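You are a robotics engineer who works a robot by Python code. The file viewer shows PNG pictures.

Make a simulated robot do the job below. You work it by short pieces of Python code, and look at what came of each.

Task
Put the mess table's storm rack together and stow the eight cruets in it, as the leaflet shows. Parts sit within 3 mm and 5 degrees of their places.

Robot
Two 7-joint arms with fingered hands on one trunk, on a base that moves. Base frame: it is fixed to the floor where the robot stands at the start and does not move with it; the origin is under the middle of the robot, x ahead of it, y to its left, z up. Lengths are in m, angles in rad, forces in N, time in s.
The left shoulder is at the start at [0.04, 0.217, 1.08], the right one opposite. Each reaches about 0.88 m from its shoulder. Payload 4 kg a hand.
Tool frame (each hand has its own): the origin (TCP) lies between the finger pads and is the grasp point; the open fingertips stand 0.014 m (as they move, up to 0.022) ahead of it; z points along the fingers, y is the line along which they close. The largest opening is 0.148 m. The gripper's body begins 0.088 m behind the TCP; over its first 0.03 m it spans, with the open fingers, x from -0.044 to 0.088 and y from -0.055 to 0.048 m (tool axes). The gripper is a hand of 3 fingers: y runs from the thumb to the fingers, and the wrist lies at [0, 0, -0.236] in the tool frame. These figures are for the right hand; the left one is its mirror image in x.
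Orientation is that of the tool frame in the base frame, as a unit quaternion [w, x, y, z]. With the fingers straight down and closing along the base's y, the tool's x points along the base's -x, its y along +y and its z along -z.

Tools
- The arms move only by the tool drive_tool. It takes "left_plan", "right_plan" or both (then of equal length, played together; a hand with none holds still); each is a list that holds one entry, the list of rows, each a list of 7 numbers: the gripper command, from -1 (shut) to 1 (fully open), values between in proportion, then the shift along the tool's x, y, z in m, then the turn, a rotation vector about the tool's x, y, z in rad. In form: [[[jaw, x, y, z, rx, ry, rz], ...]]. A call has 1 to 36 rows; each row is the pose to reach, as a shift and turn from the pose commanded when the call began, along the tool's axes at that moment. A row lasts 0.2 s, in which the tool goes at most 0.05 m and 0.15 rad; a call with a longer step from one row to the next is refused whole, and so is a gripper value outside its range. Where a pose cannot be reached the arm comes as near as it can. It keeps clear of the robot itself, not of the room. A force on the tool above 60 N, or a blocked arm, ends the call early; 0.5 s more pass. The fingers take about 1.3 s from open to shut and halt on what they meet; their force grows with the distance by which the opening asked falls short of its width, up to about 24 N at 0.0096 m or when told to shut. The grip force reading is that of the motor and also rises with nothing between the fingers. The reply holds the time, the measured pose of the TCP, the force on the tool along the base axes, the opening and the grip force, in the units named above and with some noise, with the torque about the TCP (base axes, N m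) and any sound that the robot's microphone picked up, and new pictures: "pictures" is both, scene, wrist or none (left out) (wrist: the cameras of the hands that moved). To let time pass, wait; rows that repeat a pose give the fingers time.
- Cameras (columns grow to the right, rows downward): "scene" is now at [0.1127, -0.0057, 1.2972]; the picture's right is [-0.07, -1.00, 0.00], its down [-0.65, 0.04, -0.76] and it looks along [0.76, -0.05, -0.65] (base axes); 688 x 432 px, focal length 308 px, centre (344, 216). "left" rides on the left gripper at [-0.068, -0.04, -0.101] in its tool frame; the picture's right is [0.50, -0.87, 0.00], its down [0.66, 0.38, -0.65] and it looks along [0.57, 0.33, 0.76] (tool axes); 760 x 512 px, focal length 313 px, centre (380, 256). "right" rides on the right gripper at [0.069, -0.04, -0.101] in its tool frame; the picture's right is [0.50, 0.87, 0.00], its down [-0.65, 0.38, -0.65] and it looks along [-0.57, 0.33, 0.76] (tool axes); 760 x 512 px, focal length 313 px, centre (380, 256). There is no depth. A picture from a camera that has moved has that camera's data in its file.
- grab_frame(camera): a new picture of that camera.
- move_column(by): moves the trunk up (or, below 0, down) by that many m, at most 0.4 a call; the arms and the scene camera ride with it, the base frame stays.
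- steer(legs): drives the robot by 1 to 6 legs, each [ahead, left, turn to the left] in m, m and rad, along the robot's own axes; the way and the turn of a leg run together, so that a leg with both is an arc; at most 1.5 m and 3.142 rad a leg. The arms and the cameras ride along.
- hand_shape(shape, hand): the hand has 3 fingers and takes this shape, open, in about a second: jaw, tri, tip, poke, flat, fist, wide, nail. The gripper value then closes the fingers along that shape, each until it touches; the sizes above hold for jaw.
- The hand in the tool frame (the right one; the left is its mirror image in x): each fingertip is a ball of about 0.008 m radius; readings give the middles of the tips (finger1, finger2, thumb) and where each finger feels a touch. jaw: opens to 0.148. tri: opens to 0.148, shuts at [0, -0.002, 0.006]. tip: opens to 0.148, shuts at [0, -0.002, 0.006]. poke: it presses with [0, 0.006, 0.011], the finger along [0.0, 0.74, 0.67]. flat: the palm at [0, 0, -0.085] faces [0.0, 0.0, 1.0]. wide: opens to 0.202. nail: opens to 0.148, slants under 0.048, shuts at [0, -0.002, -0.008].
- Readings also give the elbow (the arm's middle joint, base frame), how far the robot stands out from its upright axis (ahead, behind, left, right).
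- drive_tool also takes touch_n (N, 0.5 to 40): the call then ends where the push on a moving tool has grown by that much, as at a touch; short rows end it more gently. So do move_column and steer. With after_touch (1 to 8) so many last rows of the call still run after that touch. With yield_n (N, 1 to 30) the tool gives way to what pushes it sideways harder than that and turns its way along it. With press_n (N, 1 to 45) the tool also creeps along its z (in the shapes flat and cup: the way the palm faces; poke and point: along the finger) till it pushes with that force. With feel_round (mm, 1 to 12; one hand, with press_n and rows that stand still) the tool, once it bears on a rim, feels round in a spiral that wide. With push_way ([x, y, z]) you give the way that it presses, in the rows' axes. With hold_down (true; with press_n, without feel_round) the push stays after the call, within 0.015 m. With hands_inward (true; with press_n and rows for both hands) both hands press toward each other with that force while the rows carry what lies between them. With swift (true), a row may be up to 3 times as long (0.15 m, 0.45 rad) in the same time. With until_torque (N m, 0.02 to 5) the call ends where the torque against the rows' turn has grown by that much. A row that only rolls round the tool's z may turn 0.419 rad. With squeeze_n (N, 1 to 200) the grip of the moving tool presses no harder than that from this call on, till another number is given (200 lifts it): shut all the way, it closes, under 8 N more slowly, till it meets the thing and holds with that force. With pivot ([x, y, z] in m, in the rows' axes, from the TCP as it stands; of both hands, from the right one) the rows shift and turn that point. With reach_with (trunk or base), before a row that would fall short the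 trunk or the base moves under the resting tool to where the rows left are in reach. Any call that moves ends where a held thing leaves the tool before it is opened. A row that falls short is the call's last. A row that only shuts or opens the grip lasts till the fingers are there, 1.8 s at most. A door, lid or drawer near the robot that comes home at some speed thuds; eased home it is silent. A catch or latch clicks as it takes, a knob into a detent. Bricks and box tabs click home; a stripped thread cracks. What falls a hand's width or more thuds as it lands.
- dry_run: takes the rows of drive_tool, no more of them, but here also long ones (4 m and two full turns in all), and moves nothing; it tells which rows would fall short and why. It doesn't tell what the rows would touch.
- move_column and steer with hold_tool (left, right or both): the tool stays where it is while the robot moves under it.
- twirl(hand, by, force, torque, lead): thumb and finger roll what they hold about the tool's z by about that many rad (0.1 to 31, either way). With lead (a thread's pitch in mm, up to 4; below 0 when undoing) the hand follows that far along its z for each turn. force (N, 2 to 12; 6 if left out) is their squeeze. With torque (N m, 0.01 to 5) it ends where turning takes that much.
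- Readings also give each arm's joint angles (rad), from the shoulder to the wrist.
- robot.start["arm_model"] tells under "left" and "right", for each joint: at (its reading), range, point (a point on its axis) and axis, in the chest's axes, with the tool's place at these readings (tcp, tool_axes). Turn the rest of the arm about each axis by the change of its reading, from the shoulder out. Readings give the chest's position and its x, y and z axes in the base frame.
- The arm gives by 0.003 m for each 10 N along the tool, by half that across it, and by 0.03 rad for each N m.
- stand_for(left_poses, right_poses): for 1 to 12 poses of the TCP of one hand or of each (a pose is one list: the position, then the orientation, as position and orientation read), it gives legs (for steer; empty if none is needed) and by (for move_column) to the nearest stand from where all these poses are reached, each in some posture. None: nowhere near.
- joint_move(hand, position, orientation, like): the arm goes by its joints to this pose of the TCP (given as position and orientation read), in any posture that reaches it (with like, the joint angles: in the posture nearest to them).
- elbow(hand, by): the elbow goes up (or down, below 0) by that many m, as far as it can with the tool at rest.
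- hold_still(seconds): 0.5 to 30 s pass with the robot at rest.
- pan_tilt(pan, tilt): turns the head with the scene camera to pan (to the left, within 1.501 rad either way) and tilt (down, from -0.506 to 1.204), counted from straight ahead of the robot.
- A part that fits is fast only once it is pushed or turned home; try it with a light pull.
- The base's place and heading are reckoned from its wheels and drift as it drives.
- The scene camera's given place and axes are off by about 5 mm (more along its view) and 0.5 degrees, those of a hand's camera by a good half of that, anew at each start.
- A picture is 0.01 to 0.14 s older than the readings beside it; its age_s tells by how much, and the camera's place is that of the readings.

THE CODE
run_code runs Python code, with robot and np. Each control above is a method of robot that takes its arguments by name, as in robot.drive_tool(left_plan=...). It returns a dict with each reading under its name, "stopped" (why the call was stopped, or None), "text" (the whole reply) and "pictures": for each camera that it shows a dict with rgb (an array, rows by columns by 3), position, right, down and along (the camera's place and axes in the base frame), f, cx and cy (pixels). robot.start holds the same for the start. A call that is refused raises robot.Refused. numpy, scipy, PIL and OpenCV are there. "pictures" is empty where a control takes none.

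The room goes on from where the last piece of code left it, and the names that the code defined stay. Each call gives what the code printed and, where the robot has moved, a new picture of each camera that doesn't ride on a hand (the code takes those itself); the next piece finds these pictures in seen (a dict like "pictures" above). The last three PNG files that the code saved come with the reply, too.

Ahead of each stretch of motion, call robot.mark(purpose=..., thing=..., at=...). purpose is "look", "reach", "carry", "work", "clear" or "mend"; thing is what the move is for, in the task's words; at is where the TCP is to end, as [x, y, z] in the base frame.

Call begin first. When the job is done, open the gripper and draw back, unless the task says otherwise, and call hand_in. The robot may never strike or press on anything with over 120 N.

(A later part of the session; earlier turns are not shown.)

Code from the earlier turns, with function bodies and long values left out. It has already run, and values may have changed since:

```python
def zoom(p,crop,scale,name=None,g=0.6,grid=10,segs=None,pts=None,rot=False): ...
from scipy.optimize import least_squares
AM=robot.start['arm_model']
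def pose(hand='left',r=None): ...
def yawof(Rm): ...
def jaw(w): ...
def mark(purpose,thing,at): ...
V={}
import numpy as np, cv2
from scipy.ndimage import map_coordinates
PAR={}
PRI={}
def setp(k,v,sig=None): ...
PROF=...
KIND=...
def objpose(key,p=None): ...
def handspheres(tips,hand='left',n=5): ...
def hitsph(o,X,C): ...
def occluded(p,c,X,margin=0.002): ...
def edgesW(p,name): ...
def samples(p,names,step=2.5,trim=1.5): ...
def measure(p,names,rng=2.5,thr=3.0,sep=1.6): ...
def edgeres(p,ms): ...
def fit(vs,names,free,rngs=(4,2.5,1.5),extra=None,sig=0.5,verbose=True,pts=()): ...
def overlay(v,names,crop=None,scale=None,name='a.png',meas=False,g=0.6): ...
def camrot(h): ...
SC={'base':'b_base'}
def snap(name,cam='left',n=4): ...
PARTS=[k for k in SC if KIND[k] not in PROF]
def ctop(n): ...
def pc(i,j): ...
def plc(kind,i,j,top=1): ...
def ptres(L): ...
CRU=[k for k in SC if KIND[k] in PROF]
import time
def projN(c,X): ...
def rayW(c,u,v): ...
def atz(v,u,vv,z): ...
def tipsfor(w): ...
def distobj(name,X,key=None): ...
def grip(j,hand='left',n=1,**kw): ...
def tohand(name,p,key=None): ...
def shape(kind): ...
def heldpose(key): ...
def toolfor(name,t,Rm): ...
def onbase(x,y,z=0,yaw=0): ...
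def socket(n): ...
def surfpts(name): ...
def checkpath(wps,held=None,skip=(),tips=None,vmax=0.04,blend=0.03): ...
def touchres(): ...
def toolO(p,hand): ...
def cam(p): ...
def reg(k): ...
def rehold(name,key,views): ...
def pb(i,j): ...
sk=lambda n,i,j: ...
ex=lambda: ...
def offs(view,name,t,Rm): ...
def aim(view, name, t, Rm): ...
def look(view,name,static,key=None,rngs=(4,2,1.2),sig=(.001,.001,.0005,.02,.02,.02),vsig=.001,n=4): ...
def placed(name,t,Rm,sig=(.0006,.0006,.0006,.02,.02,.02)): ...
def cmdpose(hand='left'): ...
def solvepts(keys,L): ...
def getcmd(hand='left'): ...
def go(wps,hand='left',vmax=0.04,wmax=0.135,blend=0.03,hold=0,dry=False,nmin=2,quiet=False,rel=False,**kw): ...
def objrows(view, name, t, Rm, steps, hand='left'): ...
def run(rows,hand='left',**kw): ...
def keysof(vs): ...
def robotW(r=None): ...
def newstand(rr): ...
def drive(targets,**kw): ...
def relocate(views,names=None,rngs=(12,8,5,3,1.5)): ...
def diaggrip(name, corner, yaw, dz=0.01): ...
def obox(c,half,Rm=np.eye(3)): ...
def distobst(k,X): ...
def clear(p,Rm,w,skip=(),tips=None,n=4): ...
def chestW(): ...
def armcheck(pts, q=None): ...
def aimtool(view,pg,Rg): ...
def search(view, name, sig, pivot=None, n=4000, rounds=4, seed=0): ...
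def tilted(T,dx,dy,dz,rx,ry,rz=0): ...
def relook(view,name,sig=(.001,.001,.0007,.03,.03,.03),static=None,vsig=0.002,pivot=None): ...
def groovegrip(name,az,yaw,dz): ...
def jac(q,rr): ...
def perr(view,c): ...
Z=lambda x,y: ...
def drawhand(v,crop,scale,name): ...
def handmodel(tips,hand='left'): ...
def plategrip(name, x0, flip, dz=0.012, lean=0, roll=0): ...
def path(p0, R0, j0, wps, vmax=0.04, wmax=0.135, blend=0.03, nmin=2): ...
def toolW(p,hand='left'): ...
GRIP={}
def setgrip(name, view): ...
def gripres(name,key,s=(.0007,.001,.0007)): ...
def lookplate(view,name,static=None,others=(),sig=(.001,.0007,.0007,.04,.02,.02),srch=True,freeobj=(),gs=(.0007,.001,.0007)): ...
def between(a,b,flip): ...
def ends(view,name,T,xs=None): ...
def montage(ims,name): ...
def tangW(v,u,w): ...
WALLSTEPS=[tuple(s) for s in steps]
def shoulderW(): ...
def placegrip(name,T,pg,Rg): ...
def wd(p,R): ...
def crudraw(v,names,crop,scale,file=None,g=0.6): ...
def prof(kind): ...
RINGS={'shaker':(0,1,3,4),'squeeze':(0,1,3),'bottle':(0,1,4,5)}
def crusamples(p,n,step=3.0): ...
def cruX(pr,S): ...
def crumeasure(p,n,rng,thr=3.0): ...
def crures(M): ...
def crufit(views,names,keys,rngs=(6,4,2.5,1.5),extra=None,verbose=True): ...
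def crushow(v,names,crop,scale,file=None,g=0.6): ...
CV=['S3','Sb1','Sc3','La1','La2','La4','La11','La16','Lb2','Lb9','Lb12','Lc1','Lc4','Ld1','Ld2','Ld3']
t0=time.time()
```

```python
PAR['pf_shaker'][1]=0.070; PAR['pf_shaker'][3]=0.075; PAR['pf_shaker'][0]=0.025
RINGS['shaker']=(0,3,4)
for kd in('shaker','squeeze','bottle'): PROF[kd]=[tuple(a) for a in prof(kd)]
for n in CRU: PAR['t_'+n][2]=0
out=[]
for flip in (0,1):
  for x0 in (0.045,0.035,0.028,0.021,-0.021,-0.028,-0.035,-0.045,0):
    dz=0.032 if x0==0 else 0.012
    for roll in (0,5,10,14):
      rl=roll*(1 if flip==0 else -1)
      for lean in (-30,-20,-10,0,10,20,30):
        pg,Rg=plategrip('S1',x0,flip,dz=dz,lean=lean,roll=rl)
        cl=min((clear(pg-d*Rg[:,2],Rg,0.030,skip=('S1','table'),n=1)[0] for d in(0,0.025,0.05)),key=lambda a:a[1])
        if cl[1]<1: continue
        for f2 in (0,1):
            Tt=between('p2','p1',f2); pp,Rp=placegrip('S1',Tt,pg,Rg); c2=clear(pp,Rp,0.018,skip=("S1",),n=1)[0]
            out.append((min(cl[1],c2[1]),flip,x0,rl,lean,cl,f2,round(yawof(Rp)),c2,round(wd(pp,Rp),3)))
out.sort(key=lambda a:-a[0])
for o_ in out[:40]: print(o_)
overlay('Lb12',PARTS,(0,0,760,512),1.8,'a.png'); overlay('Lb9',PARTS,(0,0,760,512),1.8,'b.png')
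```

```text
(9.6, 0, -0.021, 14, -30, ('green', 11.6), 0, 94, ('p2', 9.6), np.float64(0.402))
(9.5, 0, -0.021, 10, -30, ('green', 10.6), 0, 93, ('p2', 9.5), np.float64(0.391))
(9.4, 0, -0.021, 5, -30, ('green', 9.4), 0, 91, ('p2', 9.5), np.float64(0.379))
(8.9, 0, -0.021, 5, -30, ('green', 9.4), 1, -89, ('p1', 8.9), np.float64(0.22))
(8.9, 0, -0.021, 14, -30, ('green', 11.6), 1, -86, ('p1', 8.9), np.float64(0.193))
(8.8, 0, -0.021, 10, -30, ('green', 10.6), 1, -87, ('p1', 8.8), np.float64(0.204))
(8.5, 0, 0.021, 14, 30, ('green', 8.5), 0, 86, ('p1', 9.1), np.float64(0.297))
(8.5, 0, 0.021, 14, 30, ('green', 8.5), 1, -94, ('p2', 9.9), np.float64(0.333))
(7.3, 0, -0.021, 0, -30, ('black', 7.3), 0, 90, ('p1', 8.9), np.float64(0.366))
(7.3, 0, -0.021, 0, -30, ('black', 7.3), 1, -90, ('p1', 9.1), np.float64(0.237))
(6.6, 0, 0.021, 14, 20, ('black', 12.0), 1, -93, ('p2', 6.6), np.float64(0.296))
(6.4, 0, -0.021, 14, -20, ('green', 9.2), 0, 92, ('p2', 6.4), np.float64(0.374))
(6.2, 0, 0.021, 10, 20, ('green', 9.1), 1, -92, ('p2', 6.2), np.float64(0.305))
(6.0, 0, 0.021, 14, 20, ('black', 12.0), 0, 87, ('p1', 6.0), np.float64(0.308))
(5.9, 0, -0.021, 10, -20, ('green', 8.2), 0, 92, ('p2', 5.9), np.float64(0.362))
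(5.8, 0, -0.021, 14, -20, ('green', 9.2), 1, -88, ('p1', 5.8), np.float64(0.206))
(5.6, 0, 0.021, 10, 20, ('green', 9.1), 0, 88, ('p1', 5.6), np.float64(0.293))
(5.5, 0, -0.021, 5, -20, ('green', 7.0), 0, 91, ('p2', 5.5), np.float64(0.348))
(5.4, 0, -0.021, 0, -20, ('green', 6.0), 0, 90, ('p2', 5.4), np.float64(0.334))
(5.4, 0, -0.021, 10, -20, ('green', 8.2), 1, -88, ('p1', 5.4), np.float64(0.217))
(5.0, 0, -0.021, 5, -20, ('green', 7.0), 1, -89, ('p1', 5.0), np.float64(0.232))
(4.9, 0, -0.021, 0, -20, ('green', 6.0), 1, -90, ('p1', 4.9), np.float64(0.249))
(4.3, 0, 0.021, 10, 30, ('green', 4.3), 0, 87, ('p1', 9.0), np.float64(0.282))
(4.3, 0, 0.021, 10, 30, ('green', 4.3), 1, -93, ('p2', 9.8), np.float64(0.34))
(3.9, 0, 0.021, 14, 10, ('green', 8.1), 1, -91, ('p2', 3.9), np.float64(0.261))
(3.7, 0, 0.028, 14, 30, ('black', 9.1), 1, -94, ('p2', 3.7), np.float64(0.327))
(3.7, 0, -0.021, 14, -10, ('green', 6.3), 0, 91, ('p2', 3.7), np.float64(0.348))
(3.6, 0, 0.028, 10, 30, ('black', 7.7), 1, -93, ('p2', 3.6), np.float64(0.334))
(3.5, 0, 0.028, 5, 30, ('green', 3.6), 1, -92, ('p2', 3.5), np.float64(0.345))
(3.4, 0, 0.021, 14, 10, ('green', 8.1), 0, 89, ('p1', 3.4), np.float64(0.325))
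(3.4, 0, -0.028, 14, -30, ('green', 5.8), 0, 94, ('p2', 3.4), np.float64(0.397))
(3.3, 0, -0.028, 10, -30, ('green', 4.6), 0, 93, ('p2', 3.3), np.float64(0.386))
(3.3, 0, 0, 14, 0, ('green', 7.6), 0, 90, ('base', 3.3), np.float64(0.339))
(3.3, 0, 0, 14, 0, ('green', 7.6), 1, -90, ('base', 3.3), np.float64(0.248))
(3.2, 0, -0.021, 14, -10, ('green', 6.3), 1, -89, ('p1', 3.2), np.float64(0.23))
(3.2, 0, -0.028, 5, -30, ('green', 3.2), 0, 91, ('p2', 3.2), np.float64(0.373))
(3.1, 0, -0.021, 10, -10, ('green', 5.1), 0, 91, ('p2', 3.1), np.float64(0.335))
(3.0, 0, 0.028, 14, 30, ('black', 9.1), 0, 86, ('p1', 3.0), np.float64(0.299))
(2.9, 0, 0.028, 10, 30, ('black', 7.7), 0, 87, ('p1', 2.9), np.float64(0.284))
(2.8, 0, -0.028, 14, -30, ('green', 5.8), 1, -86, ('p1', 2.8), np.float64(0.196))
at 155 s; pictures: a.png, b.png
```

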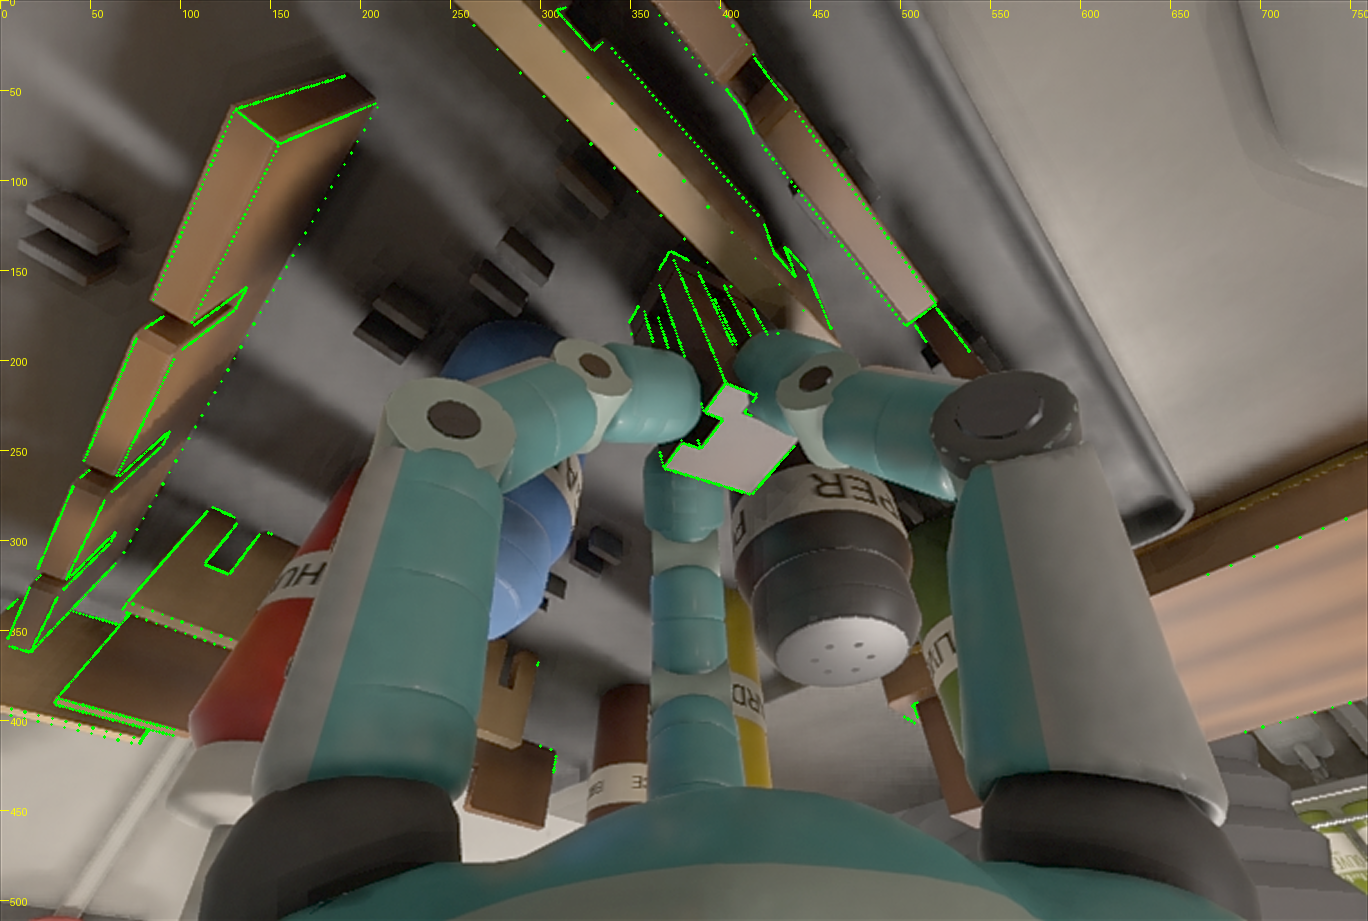

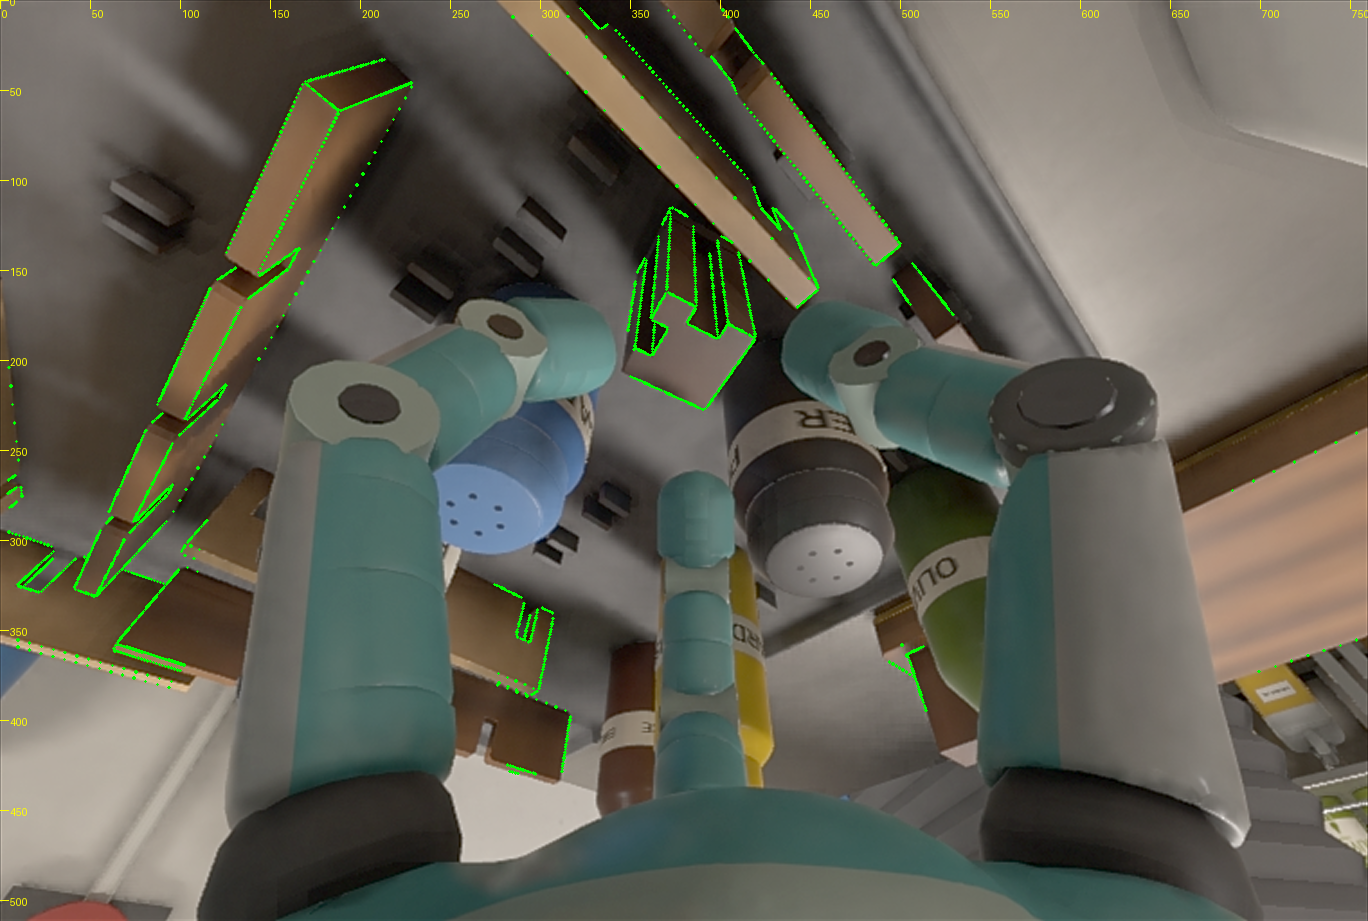

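```python
p0,R0=pose()
for lean in (-25,-30):
    pg,Rg=plategrip('S1',-0.021,0,lean=lean,roll=4)
    print(lean,pg,Rg[:,2],clear(pg,Rg,0.032,skip=('S1',)))
    Tt=between('p2','p1',0); pp,Rp=placegrip('S1',Tt,pg,Rg)
    wps=[(p0+[0,0,0.07],R0,jaw(0.046)),(pg-0.10*Rg[:,2]+[0.0,-0.03,0.07],Rg,jaw(0.032)),(pg-0.07*Rg[:,2],Rg,jaw(0.032)),(pg-0.04*Rg[:,2],Rg,jaw(0.032),0.02)]
    checkpath(wps)
    q=armcheck(go(wps+[(pg,Rg,None),(pg+[0,0,0.12],Rg,None),(pp+[0,0,0.13],Rp,None),(pp,Rp,None)],dry=True))
print(AM['left']['range'])
```

```text
-25 [0.4789 0.3291 0.8646] [-0.0859 -0.4189 -0.9039] [('green', 7.8), ('black', 16.1), ('table', 16.4), ('bin', 31.4)]
  clear ('hand', 'L2') (7.4, array([0.525, 0.202, 0.89 ]))
  clear ('hand', 'S1') (11.3, array([0.482, 0.346, 0.901]))
  clear ('hand', 'black') (19.5, array([0.482, 0.346, 0.901]))
  clear ('hand', 'green') (24.5, array([0.482, 0.346, 0.901]))
  clear ('hand', 'bin') (26.9, array([0.484, 0.353, 0.928]))
  clear ('hand', 'base') (28.7, array([0.525, 0.202, 0.89 ]))
33 rows: every row is in reach
  arm: least clearance (np.float64(0.031), 'brown') ik error 0.0002 last q [ 0.76  1.08 -0.75  2.18 -2.11  2.1   2.9 ] elbow [0.1233 0.2986 1.0364]
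-30 [0.4789 0.3296 0.8643] [-0.0883 -0.4962 -0.8637] [('green', 8.9), ('black', 11.2), ('table', 14.8), ('bin', 30.4)]
  clear ('hand', 'L2') (7.4, array([0.525, 0.202, 0.891]))
  clear ('hand', 'S1') (9.1, array([0.482, 0.349, 0.899]))
  clear ('hand', 'black') (13.6, array([0.482, 0.349, 0.899]))
  clear ('hand', 'bin') (26.6, array([0.485, 0.359, 0.926]))
  clear ('hand', 'green') (27.9, array([0.482, 0.349, 0.899]))
  clear ('hand', 'base') (29.0, array([0.525, 0.202, 0.891]))
33 rows: every row is in reach
  arm: least clearance (np.float64(0.031), 'brown') ik error 0.0001 last q [ 0.76  1.11 -0.77  2.12 -2.    2.03  2.86] elbow [0.1155 0.2995 1.0407]
[[-1.15192, 2.96706], [-0.40143, 2.56563], [-2.56563, 2.56563], [0.03491, 2.51327], [-2.86234, 2.86234], [-2.86234, 2.86234], [-3.00197, 3.00197]]
at 155 s; pictures: scene
```

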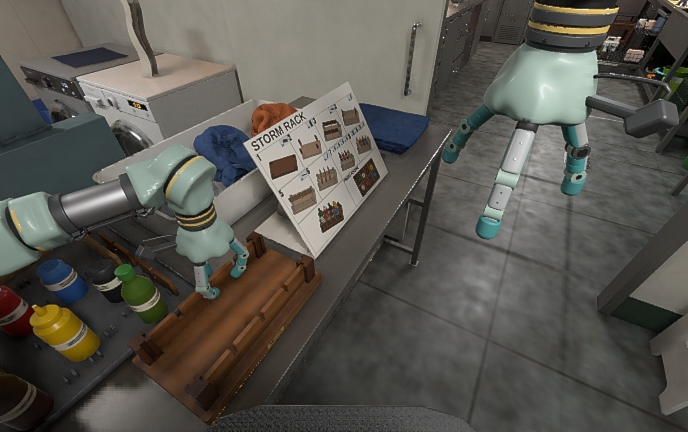

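```python
pg,Rg=plategrip('S1',-0.021,0,lean=-27,roll=4)
ap=np.array([0.12,0.3,0.94]); ap/=np.linalg.norm(ap)
wps=[(p0+[0,0,0.07],R0,jaw(0.046)),(pg+0.13*ap+[0.0,-0.02,0.02],Rg,jaw(0.032)),(pg+0.08*ap,Rg,jaw(0.032)),(pg+0.04*ap,Rg,jaw(0.032),0.015)]
checkpath(wps+[(pg,Rg,None)])
mark('reach','first short wall',pg)
go(wps)
look('Le1',None,[k for k in PARTS],rngs=(7,4,2),vsig=0.002)
overlay('Le1',PARTS,(0,0,760,512),1.8,'a.png'); crushow('Le1',CRU,(0,0,760,512),1.8,'b.png')
```

```text
clear ('hand', 'S1') (2.8, array([0.479, 0.329, 0.864]))
  clear ('hand', 'L2') (7.4, array([0.525, 0.202, 0.891]))
  clear ('hand', 'green') (8.3, array([0.479, 0.329, 0.864]))
  clear ('hand', 'black') (14.1, array([0.479, 0.329, 0.864]))
  clear ('hand', 'table') (15.7, array([0.479, 0.329, 0.864]))
  clear ('hand', 'bin') (24.8, array([0.486, 0.347, 0.923]))
t=160.3 stop=None p=[0.4828 0.3425 0.9025] yaw=88.52 z-axis=[-0.087  -0.4484 -0.8896] F=[0.7, 0.6, -0.7] w=0.0317 gf=0.0 q=[1.396, 0.822, -1.344, 0.925, -2.192, 2.334, 1.864] elbow=[0.2597 0.3029 1.118 ]
   > left joints allow a turn about the tool's z of: [4.887, -1.396]
Le1 rms 0.32 {'base': 45, 'p4': 128, 'L2': 179, 'S1': 212, 'S2': 85, 'cC': 6} v [ 0.2813 -0.5198  0.6597  0.5129 -0.3511  0.5756]
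at 160 s; pictures: scene, a.png, b.png
```

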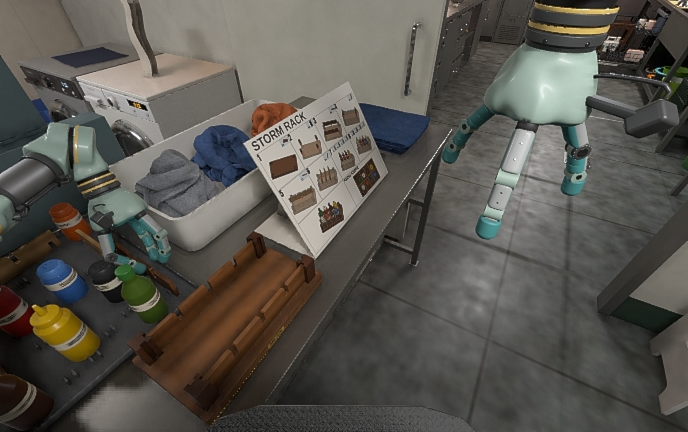

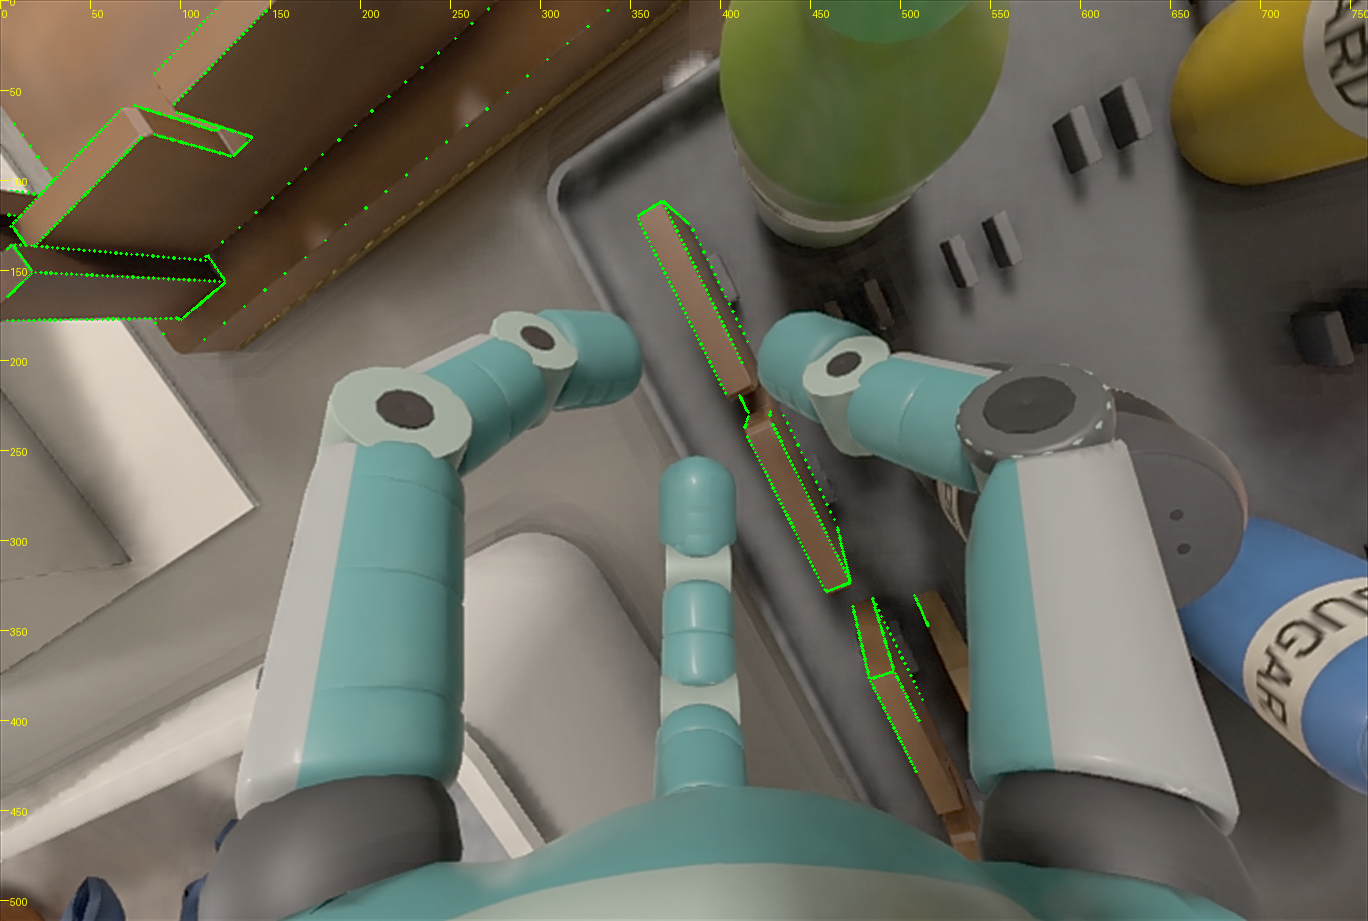

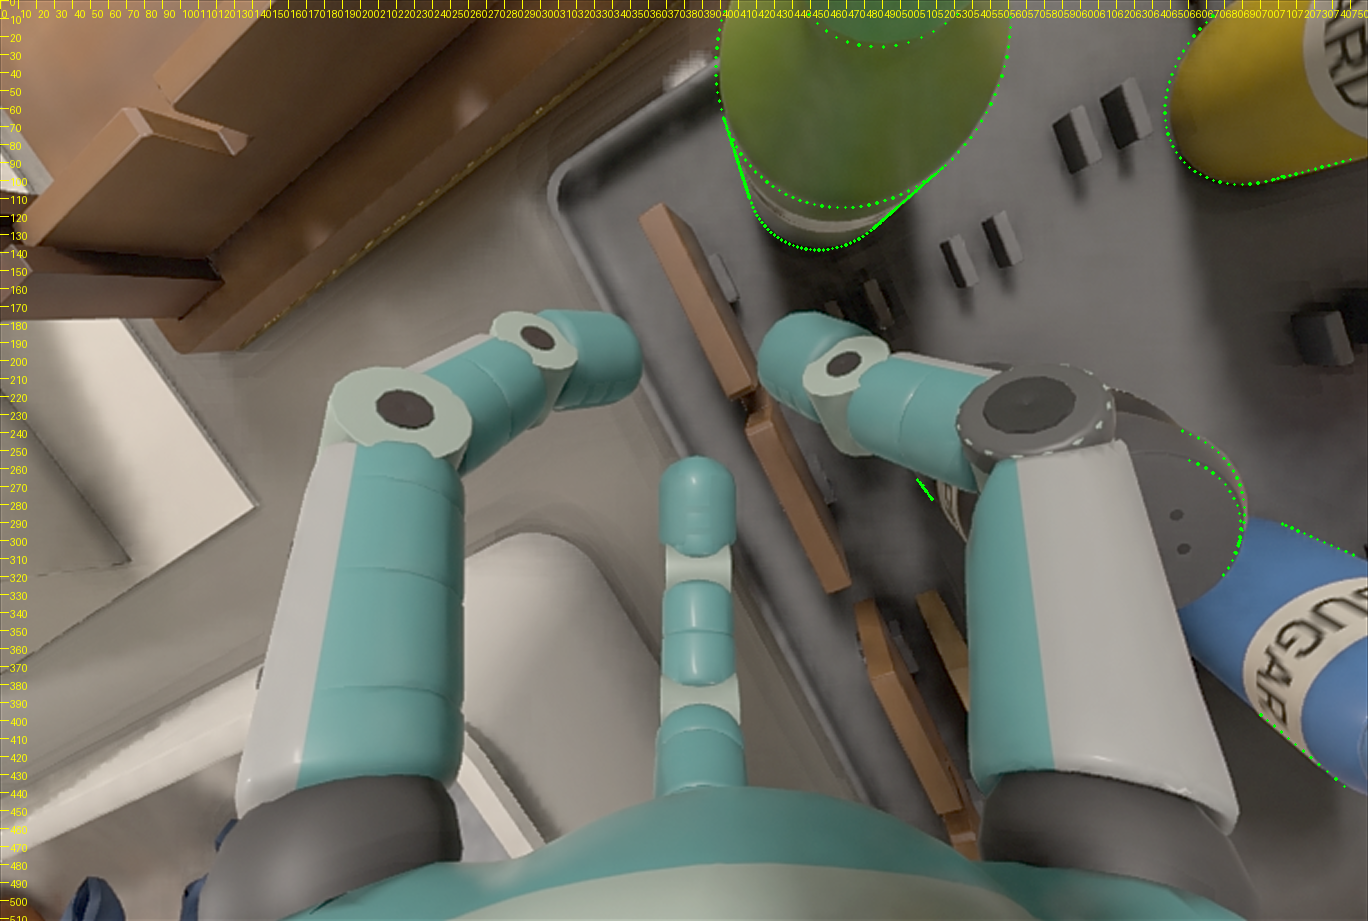

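```python
fit(['Le1'],PARTS,['t_S1','v_Le1'],rngs=(2,1.2),verbose=False); print(PAR['t_S1'])
pg,Rg=plategrip('S1',-0.021,0,lean=-27,roll=4)
C=handmodel(tipsfor(0.032)); X=C[:,:3]@Rg.T+pg
for n in('green','black','S1'):
    d=distobj(n,X)-C[:,3]; k=np.argsort(d)[:4]; print(n,[(np.round(C[i],3).tolist(),round(d[i]*1000,1)) for i in k])
print('camera',(distobj('green',X[-6:])-C[-6:,3])*1000)
```

```text
[0.4753 0.3484 1.529 ]
green [([-0.0, -0.038, -0.01, 0.01], np.float64(8.7)), ([-0.0, -0.038, -0.01, 0.01], np.float64(8.7)), ([-0.0, -0.035, -0.007, 0.01], np.float64(8.7)), ([-0.0, -0.032, -0.004, 0.01], np.float64(8.9))]
black [([-0.0, -0.05, -0.054, 0.012], np.float64(13.7)), ([-0.0, -0.052, -0.047, 0.012], np.float64(14.2)), ([-0.0, -0.047, -0.061, 0.012], np.float64(14.7)), ([-0.0, -0.055, -0.041, 0.012], np.float64(14.8))]
S1 [([0.021, 0.012, 0.006, 0.009], np.float64(2.8)), ([-0.021, 0.012, 0.006, 0.009], np.float64(3.4)), ([0.023, 0.013, 0.003, 0.009], np.float64(4.3)), ([-0.023, 0.013, 0.003, 0.009], np.float64(4.7))]
camera [30.6775 25.5151 44.9028 40.8236 41.2941 36.6987]
at 160 s; pictures: none, as the robot has not moved
```

```python
pa,Ra=aimtool('Le1',pg+Rg@[0,0.001,0],Rg)
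go([(pa+0.018*np.array([0.03,0.3,0.95]),Ra,jaw(0.032),0.012),(pa,Ra,jaw(0.032),0.007)])
look('Le2',None,[k for k in PARTS],rngs=(7,4,2),vsig=0.002)
print(toolW(V['Le2'])[0]-pg); setgrip('S1','Le2'); print(GRIP['S1'])
overlay('Le2',PARTS,(0,0,760,512),1.8,'a.png')
```

```text
t=162.0 stop=None p=[0.4795 0.33   0.8639] yaw=88.68 z-axis=[-0.0851 -0.4499 -0.889 ] F=[0.4, -0.1, -0.8] w=0.0317 gf=0.0 q=[1.293, 0.829, -1.283, 0.981, -2.169, 2.238, 1.944] elbow=[0.2538 0.3015 1.0919]
   > left joints allow a turn about the tool's z of: [4.887, -1.396]
Le2 rms 0.34 {'base': 39, 'p4': 33, 'L2': 97, 'S1': 260, 'S2': 34} v [ 0.7926  0.6932  0.5836 -2.5209 -0.8494 -0.8699] 
[ 0.0014  0.0008 -0.    ]
(array([-0.0196,  0.    ,  0.0362]), array([ 0.   , -0.004,  0.005]))
at 162 s; pictures: scene, a.png
```

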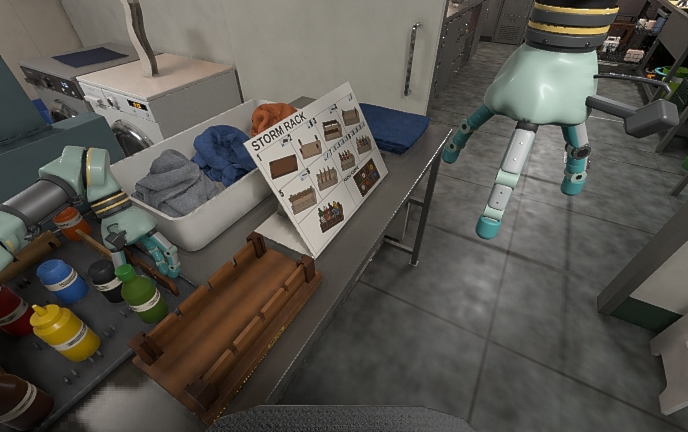

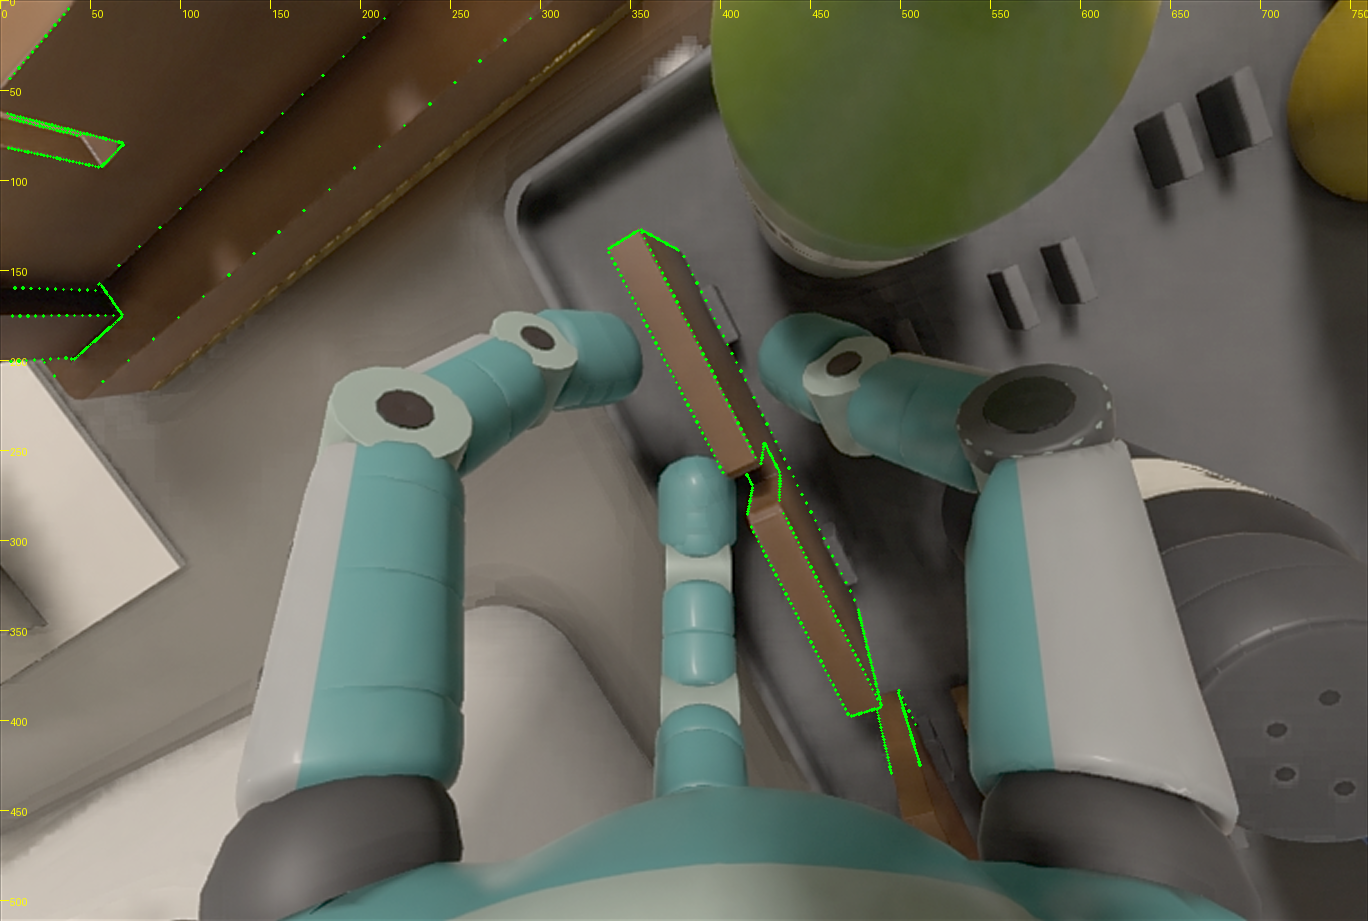

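```python
grip(-1,squeeze_n=4); grip(-1,squeeze_n=200)
snap('Le3'); 
look('Le3',None,[k for k in PARTS if k!='S1'],rngs=(7,4,2),vsig=0.002)
tohand('S1',V['Le3']); V['Le3']['sc']=dict(SC)
lookplate('Le3','S1')
print(objpose(SC['S1'],V['Le3']))
overlay('Le3',PARTS,(0,0,760,512),1.8,'a.png')
T=between('p2','p1',0); print(T[0], np.linalg.norm(objpose(SC['p1'])[0]-objpose(SC['p2'])[0]))
ph,Rh_=toolfor('S1',*tilted(T,-3.5,0,54.2+12,0,12)); print(ph,yawof(Rh_),Rh_[:,2])
p0,R0=pose()
wps=[(p0+[0.001,0.0,0.025],R0,-1,0.01),(p0+[0.008,0.0,0.06],R0,-1,0.025),(np.array([p0[0]+0.012,p0[1]-0.03,0.99]),R0,-1),(np.array([p0[0]-0.01,0.19,0.99]),Rh_,-1),(ph+[0.01,0,0.03],Rh_,-1),(ph,Rh_,-1,0.012)]
checkpath(wps,held='S1')
armcheck(go(wps,dry=True))
```

```text
t=163.4 stop=None p=[0.4795 0.3299 0.8636] yaw=88.55 z-axis=[-0.0885 -0.4494 -0.8889] F=[-0.9, 0.6, -0.7] w=0.0077 gf=4.0 q=[1.293, 0.829, -1.283, 0.979, -2.169, 2.238, 1.946] elbow=[0.2538 0.3015 1.0919]
   > left_mean force: [-0.32, -0.03, 0.32]
   > left_touch: [[-0.0069, 0.0012, 0.0056], [0.01, 0.0011, 0.0047], [-0.0008, -0.007, 0.0064]]
   > right_mean force: [-0.03, 0.16, -0.06]
   > left joints allow a turn about the tool's z of: [4.887, -1.396]
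   tips [[-0.0068, 0.0067, 0.0057], [0.01, 0.007, 0.0053], [-0.0001, -0.0127, 0.0063]] torque [-0.05, -0.03, -0.02]
t=164.1 stop=None p=[0.4793 0.3301 0.8634] yaw=88.55 z-axis=[-0.0885 -0.4494 -0.8889] F=[-0.9, -1.2, 0.1] w=0.008 gf=23.5 q=[1.293, 0.829, -1.283, 0.979, -2.169, 2.238, 1.944] elbow=[0.2538 0.3015 1.0919]
   > left_mean force: [-0.18, -0.16, -0.21]
   > left_touch: [-, -, [0.0006, -0.0069, 0.0063]]
   > right_mean force: [-0.02, 0.04, -0.24]
   > left joints allow a turn about the tool's z of: [4.887, -1.396]
   tips [[-0.0042, 0.0064, 0.0041], [0.0056, 0.0064, 0.0036], [-0.0002, -0.0118, 0.0062]] torque [0.02, 0.04, -0.02]
Le3 rms 0.38 {'base': 37, 'p4': 34, 'L2': 94, 'S2': 22} v [ 0.9979  0.5247  0.6664 -1.2558 -0.8372  0.0709] 
Le3 rms 0.37 {'base': 37, 'p4': 34, 'L2': 94, 'S2': 22} v [ 1.0163  0.5168  0.6577 -1.2472 -0.849   0.0351] 
   Le3 rms 0.28 {'base': 36, 'p4': 33, 'L2': 94, 'S2': 21, 'S1': 254}
   held [ 0.0339  0.003  -0.0267 -0.0302 -0.4665  0.0119] slip [ 0.0831  0.337  -1.7515]
(array([0.4758, 0.3489, 0.8252]), array([[ 0.0406, -0.9984,  0.0398],
       [ 0.9992,  0.0407,  0.0016],
       [-0.0032,  0.0397,  0.9992]]))
[0.3637 0.1396 0.8453] 0.1355890854186338
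[0.3719 0.1212 0.9488] 95.49721653594203 [-0.2213 -0.4486 -0.8659]
  clear ('S1', 'p2') (11.2, array([0.372, 0.121, 0.949]))
  clear ('S1', 'p1') (11.5, array([0.372, 0.121, 0.949]))
  clear ('hand', 'green') (12.8, array([0.479, 0.33 , 0.866]))
  clear ('hand', 'black') (16.6, array([0.479, 0.33 , 0.866]))
  clear ('hand', 'bin') (16.9, array([0.487, 0.326, 0.927]))
  clear ('S1', 'L1') (20.0, array([0.372, 0.121, 0.949]))
16 rows: every row is in reach
  arm: least clearance (np.float64(0.047), 'brown') ik error 0.0002 last q [ 1.04  1.01 -0.88  2.07 -2.06  2.39  2.87] elbow [0.171  0.3088 1.0669]
at 164 s; pictures: scene, a.png
```

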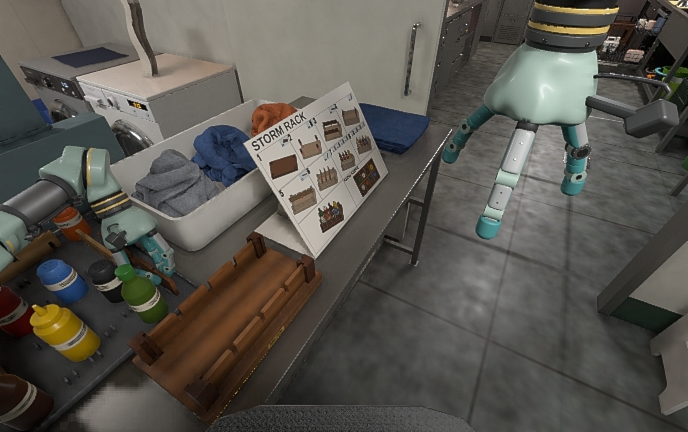

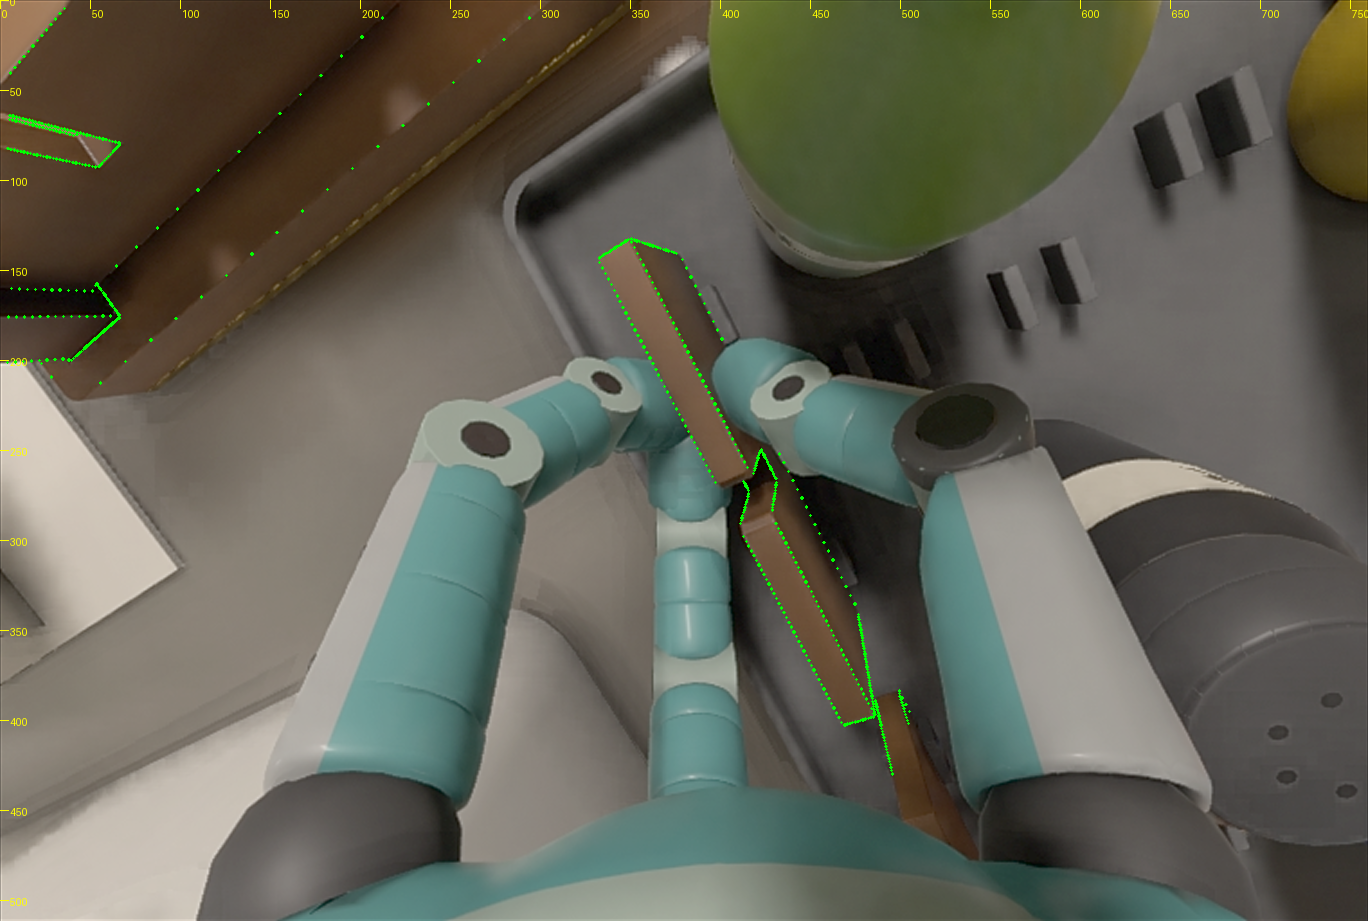

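```python
mark('carry','first short wall',toolfor('S1',*T)[0])
go(wps)
lookplate('Le4','S1',others=('scene','right'))
ends('Le4','S1',tilted(T,-3.5,0,54.2+12,0,12))
overlay('Le4',PARTS,(0,0,760,512),1.8,'a.png'); overlay('Se4',PARTS,(80,230,320,432),5,'b.png')
```

```text
t=167.9 stop=None p=[0.3714 0.1215 0.9497] yaw=95.52 z-axis=[-0.2177 -0.4515 -0.8653] F=[0.2, -1.1, -0.3] w=0.0079 gf=23.6 q=[1.0, 1.0, -0.813, 2.087, -2.091, 2.435, 2.864] elbow=[0.1679 0.3076 1.0612]
   > left_touch: [-, -, [-0.0004, -0.0068, 0.006]]
   > left joints allow a turn about the tool's z of: [5.934, -0.349]
Le4 rms 0.34 {'base': 92, 'p1': 31, 'p2': 51, 'p3': 51, 'L1': 333, 'L2': 89, 'cB': 43} v [ 0.2809 -0.1908 -0.963  -0.1561  0.8196 -0.4756] 
   Le4 rms 0.29 {'base': 92, 'p1': 30, 'p2': 51, 'p3': 49, 'L1': 332, 'L2': 84, 'cB': 43, 'S1': 249}
   Se4 rms 0.22 {'base': 105, 'p1': 2, 'p2': 34, 'p3': 32, 'p4': 34, 'L1': 151, 'L2': 82, 'D': 30, 'cB': 1, 'S1': 67}
   Re4 rms 0.23 {'base': 68, 'p2': 55, 'p3': 26, 'p4': 26, 'L1': 70, 'L2': 40, 'cB': 6, 'S1': 69}
   held [ 0.0335  0.0029 -0.0268 -0.0302 -0.4581  0.0175] slip [-0.1078  0.5073 -1.9071]
   x=-0.059 at [0.36  0.081 0.911] off [ 0.3657 -0.39    0.4259]
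   x=+0.059 at [0.36  0.199 0.911] off [-0.4956 -0.3984 -0.7436]
   turn [-0.5666 -0.1365  0.4182]
at 168 s; pictures: scene, a.png, b.png
```

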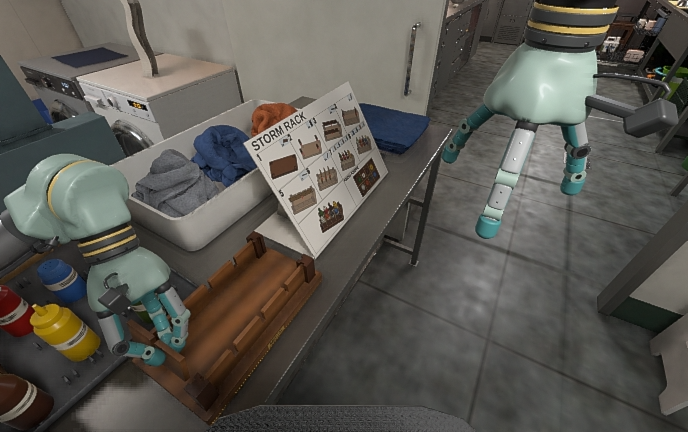

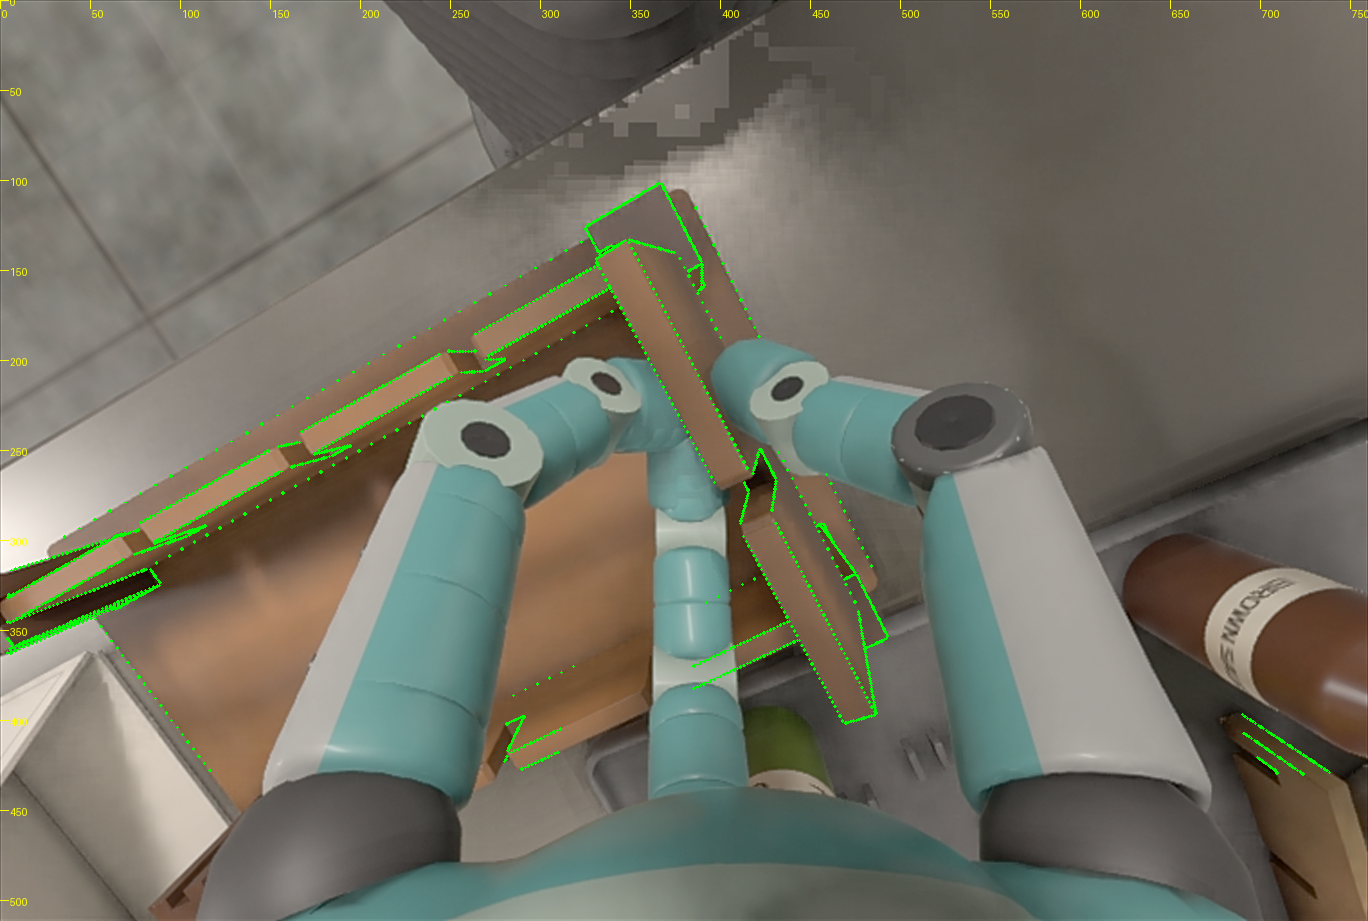

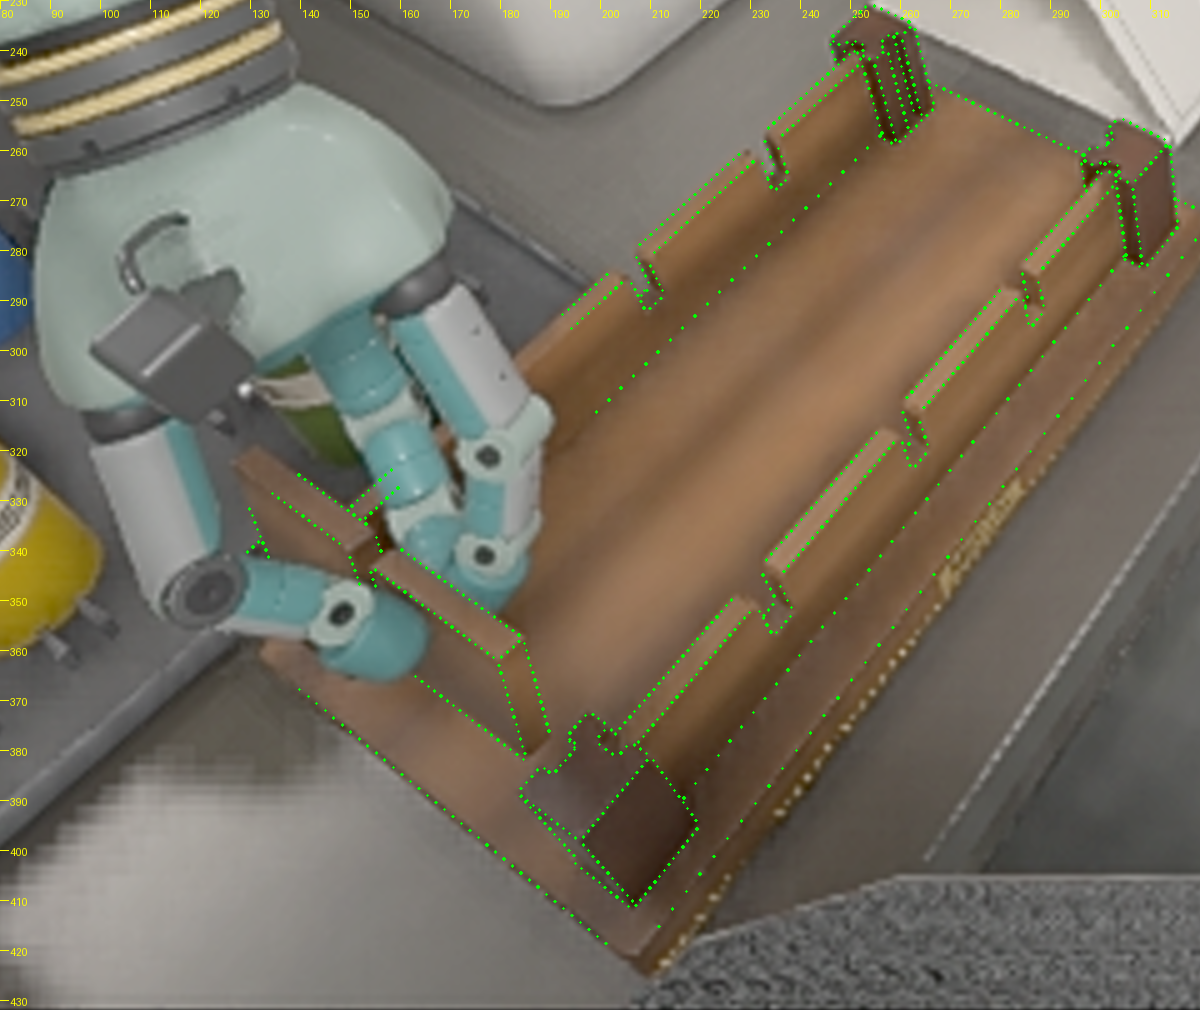

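```python
pa,Ra=aim('Le4','S1',*tilted(T,-3.6,0,54.2+2,0,12))
go([(pa,Ra,-1,0.007)])
lookplate('Le5','S1',others=('scene','right'))
ends('Le5','S1',tilted(T,-3.6,0,54.2+2,0,12))
e=offs('Le5','S1',*tilted(T,-3.6,0,54.2+2,0,12))
if np.abs(e[0]).max()<1.5 and np.abs(e[1]).max()<1:
    st2=[(s[1],0,s[2],0,-s[3],0) for s in WALLSTEPS]
    rows,way=objrows('Le5','S1',*T,st2)
    mark('work','first short wall',toolfor('S1',*T)[0])
    rr=run(rows,press_n=2.5,push_way=way)
    lookplate('Le6','S1',others=('scene','right'))
    ends('Le6','S1',T)
    overlay('Le6',PARTS,(280,60,560,420),3,'a.png'); overlay('Se6',PARTS,(80,230,320,432),5,'b.png')
```

```text
t=168.8 stop=None p=[0.3718 0.121  0.9408] yaw=94.81 z-axis=[-0.2208 -0.4435 -0.8686] F=[0.0, 0.8, -0.3] w=0.0079 gf=24.0 q=[0.986, 1.0, -0.822, 2.094, -2.105, 2.419, 2.861] elbow=[0.1682 0.3048 1.0576]
   > left_touch: [-, -, [0.0001, -0.007, 0.0058]]
   > left joints allow a turn about the tool's z of: [5.934, -0.349]
Le5 rms 0.34 {'base': 91, 'p1': 34, 'p2': 60, 'p3': 45, 'L1': 346, 'L2': 78, 'cB': 55} v [-0.5932  0.3981 -0.3717  0.9548  1.1324  0.0113] 
   Le5 rms 0.29 {'base': 90, 'p1': 34, 'p2': 60, 'p3': 44, 'L1': 336, 'L2': 74, 'cB': 54, 'S1': 249}
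   Se5 rms 0.24 {'base': 104, 'p1': 2, 'p2': 32, 'p3': 32, 'p4': 33, 'L1': 153, 'L2': 82, 'D': 24, 'S1': 65}
   Re5 rms 0.24 {'base': 68, 'p2': 56, 'p3': 26, 'p4': 25, 'L1': 69, 'L2': 41, 'cB': 6, 'S1': 62}
   held [ 0.0335  0.0029 -0.0269 -0.0303 -0.4578  0.0178] slip [-0.089  0.523 -1.894]
   x=-0.059 at [0.36  0.081 0.901] off [-0.2699  0.0811  1.762 ]
   x=+0.059 at [0.36  0.199 0.901] off [-0.2802  0.0807  1.4897]
   turn [-0.1322 -0.2377  0.0054]
at 169 s; pictures: scene
```

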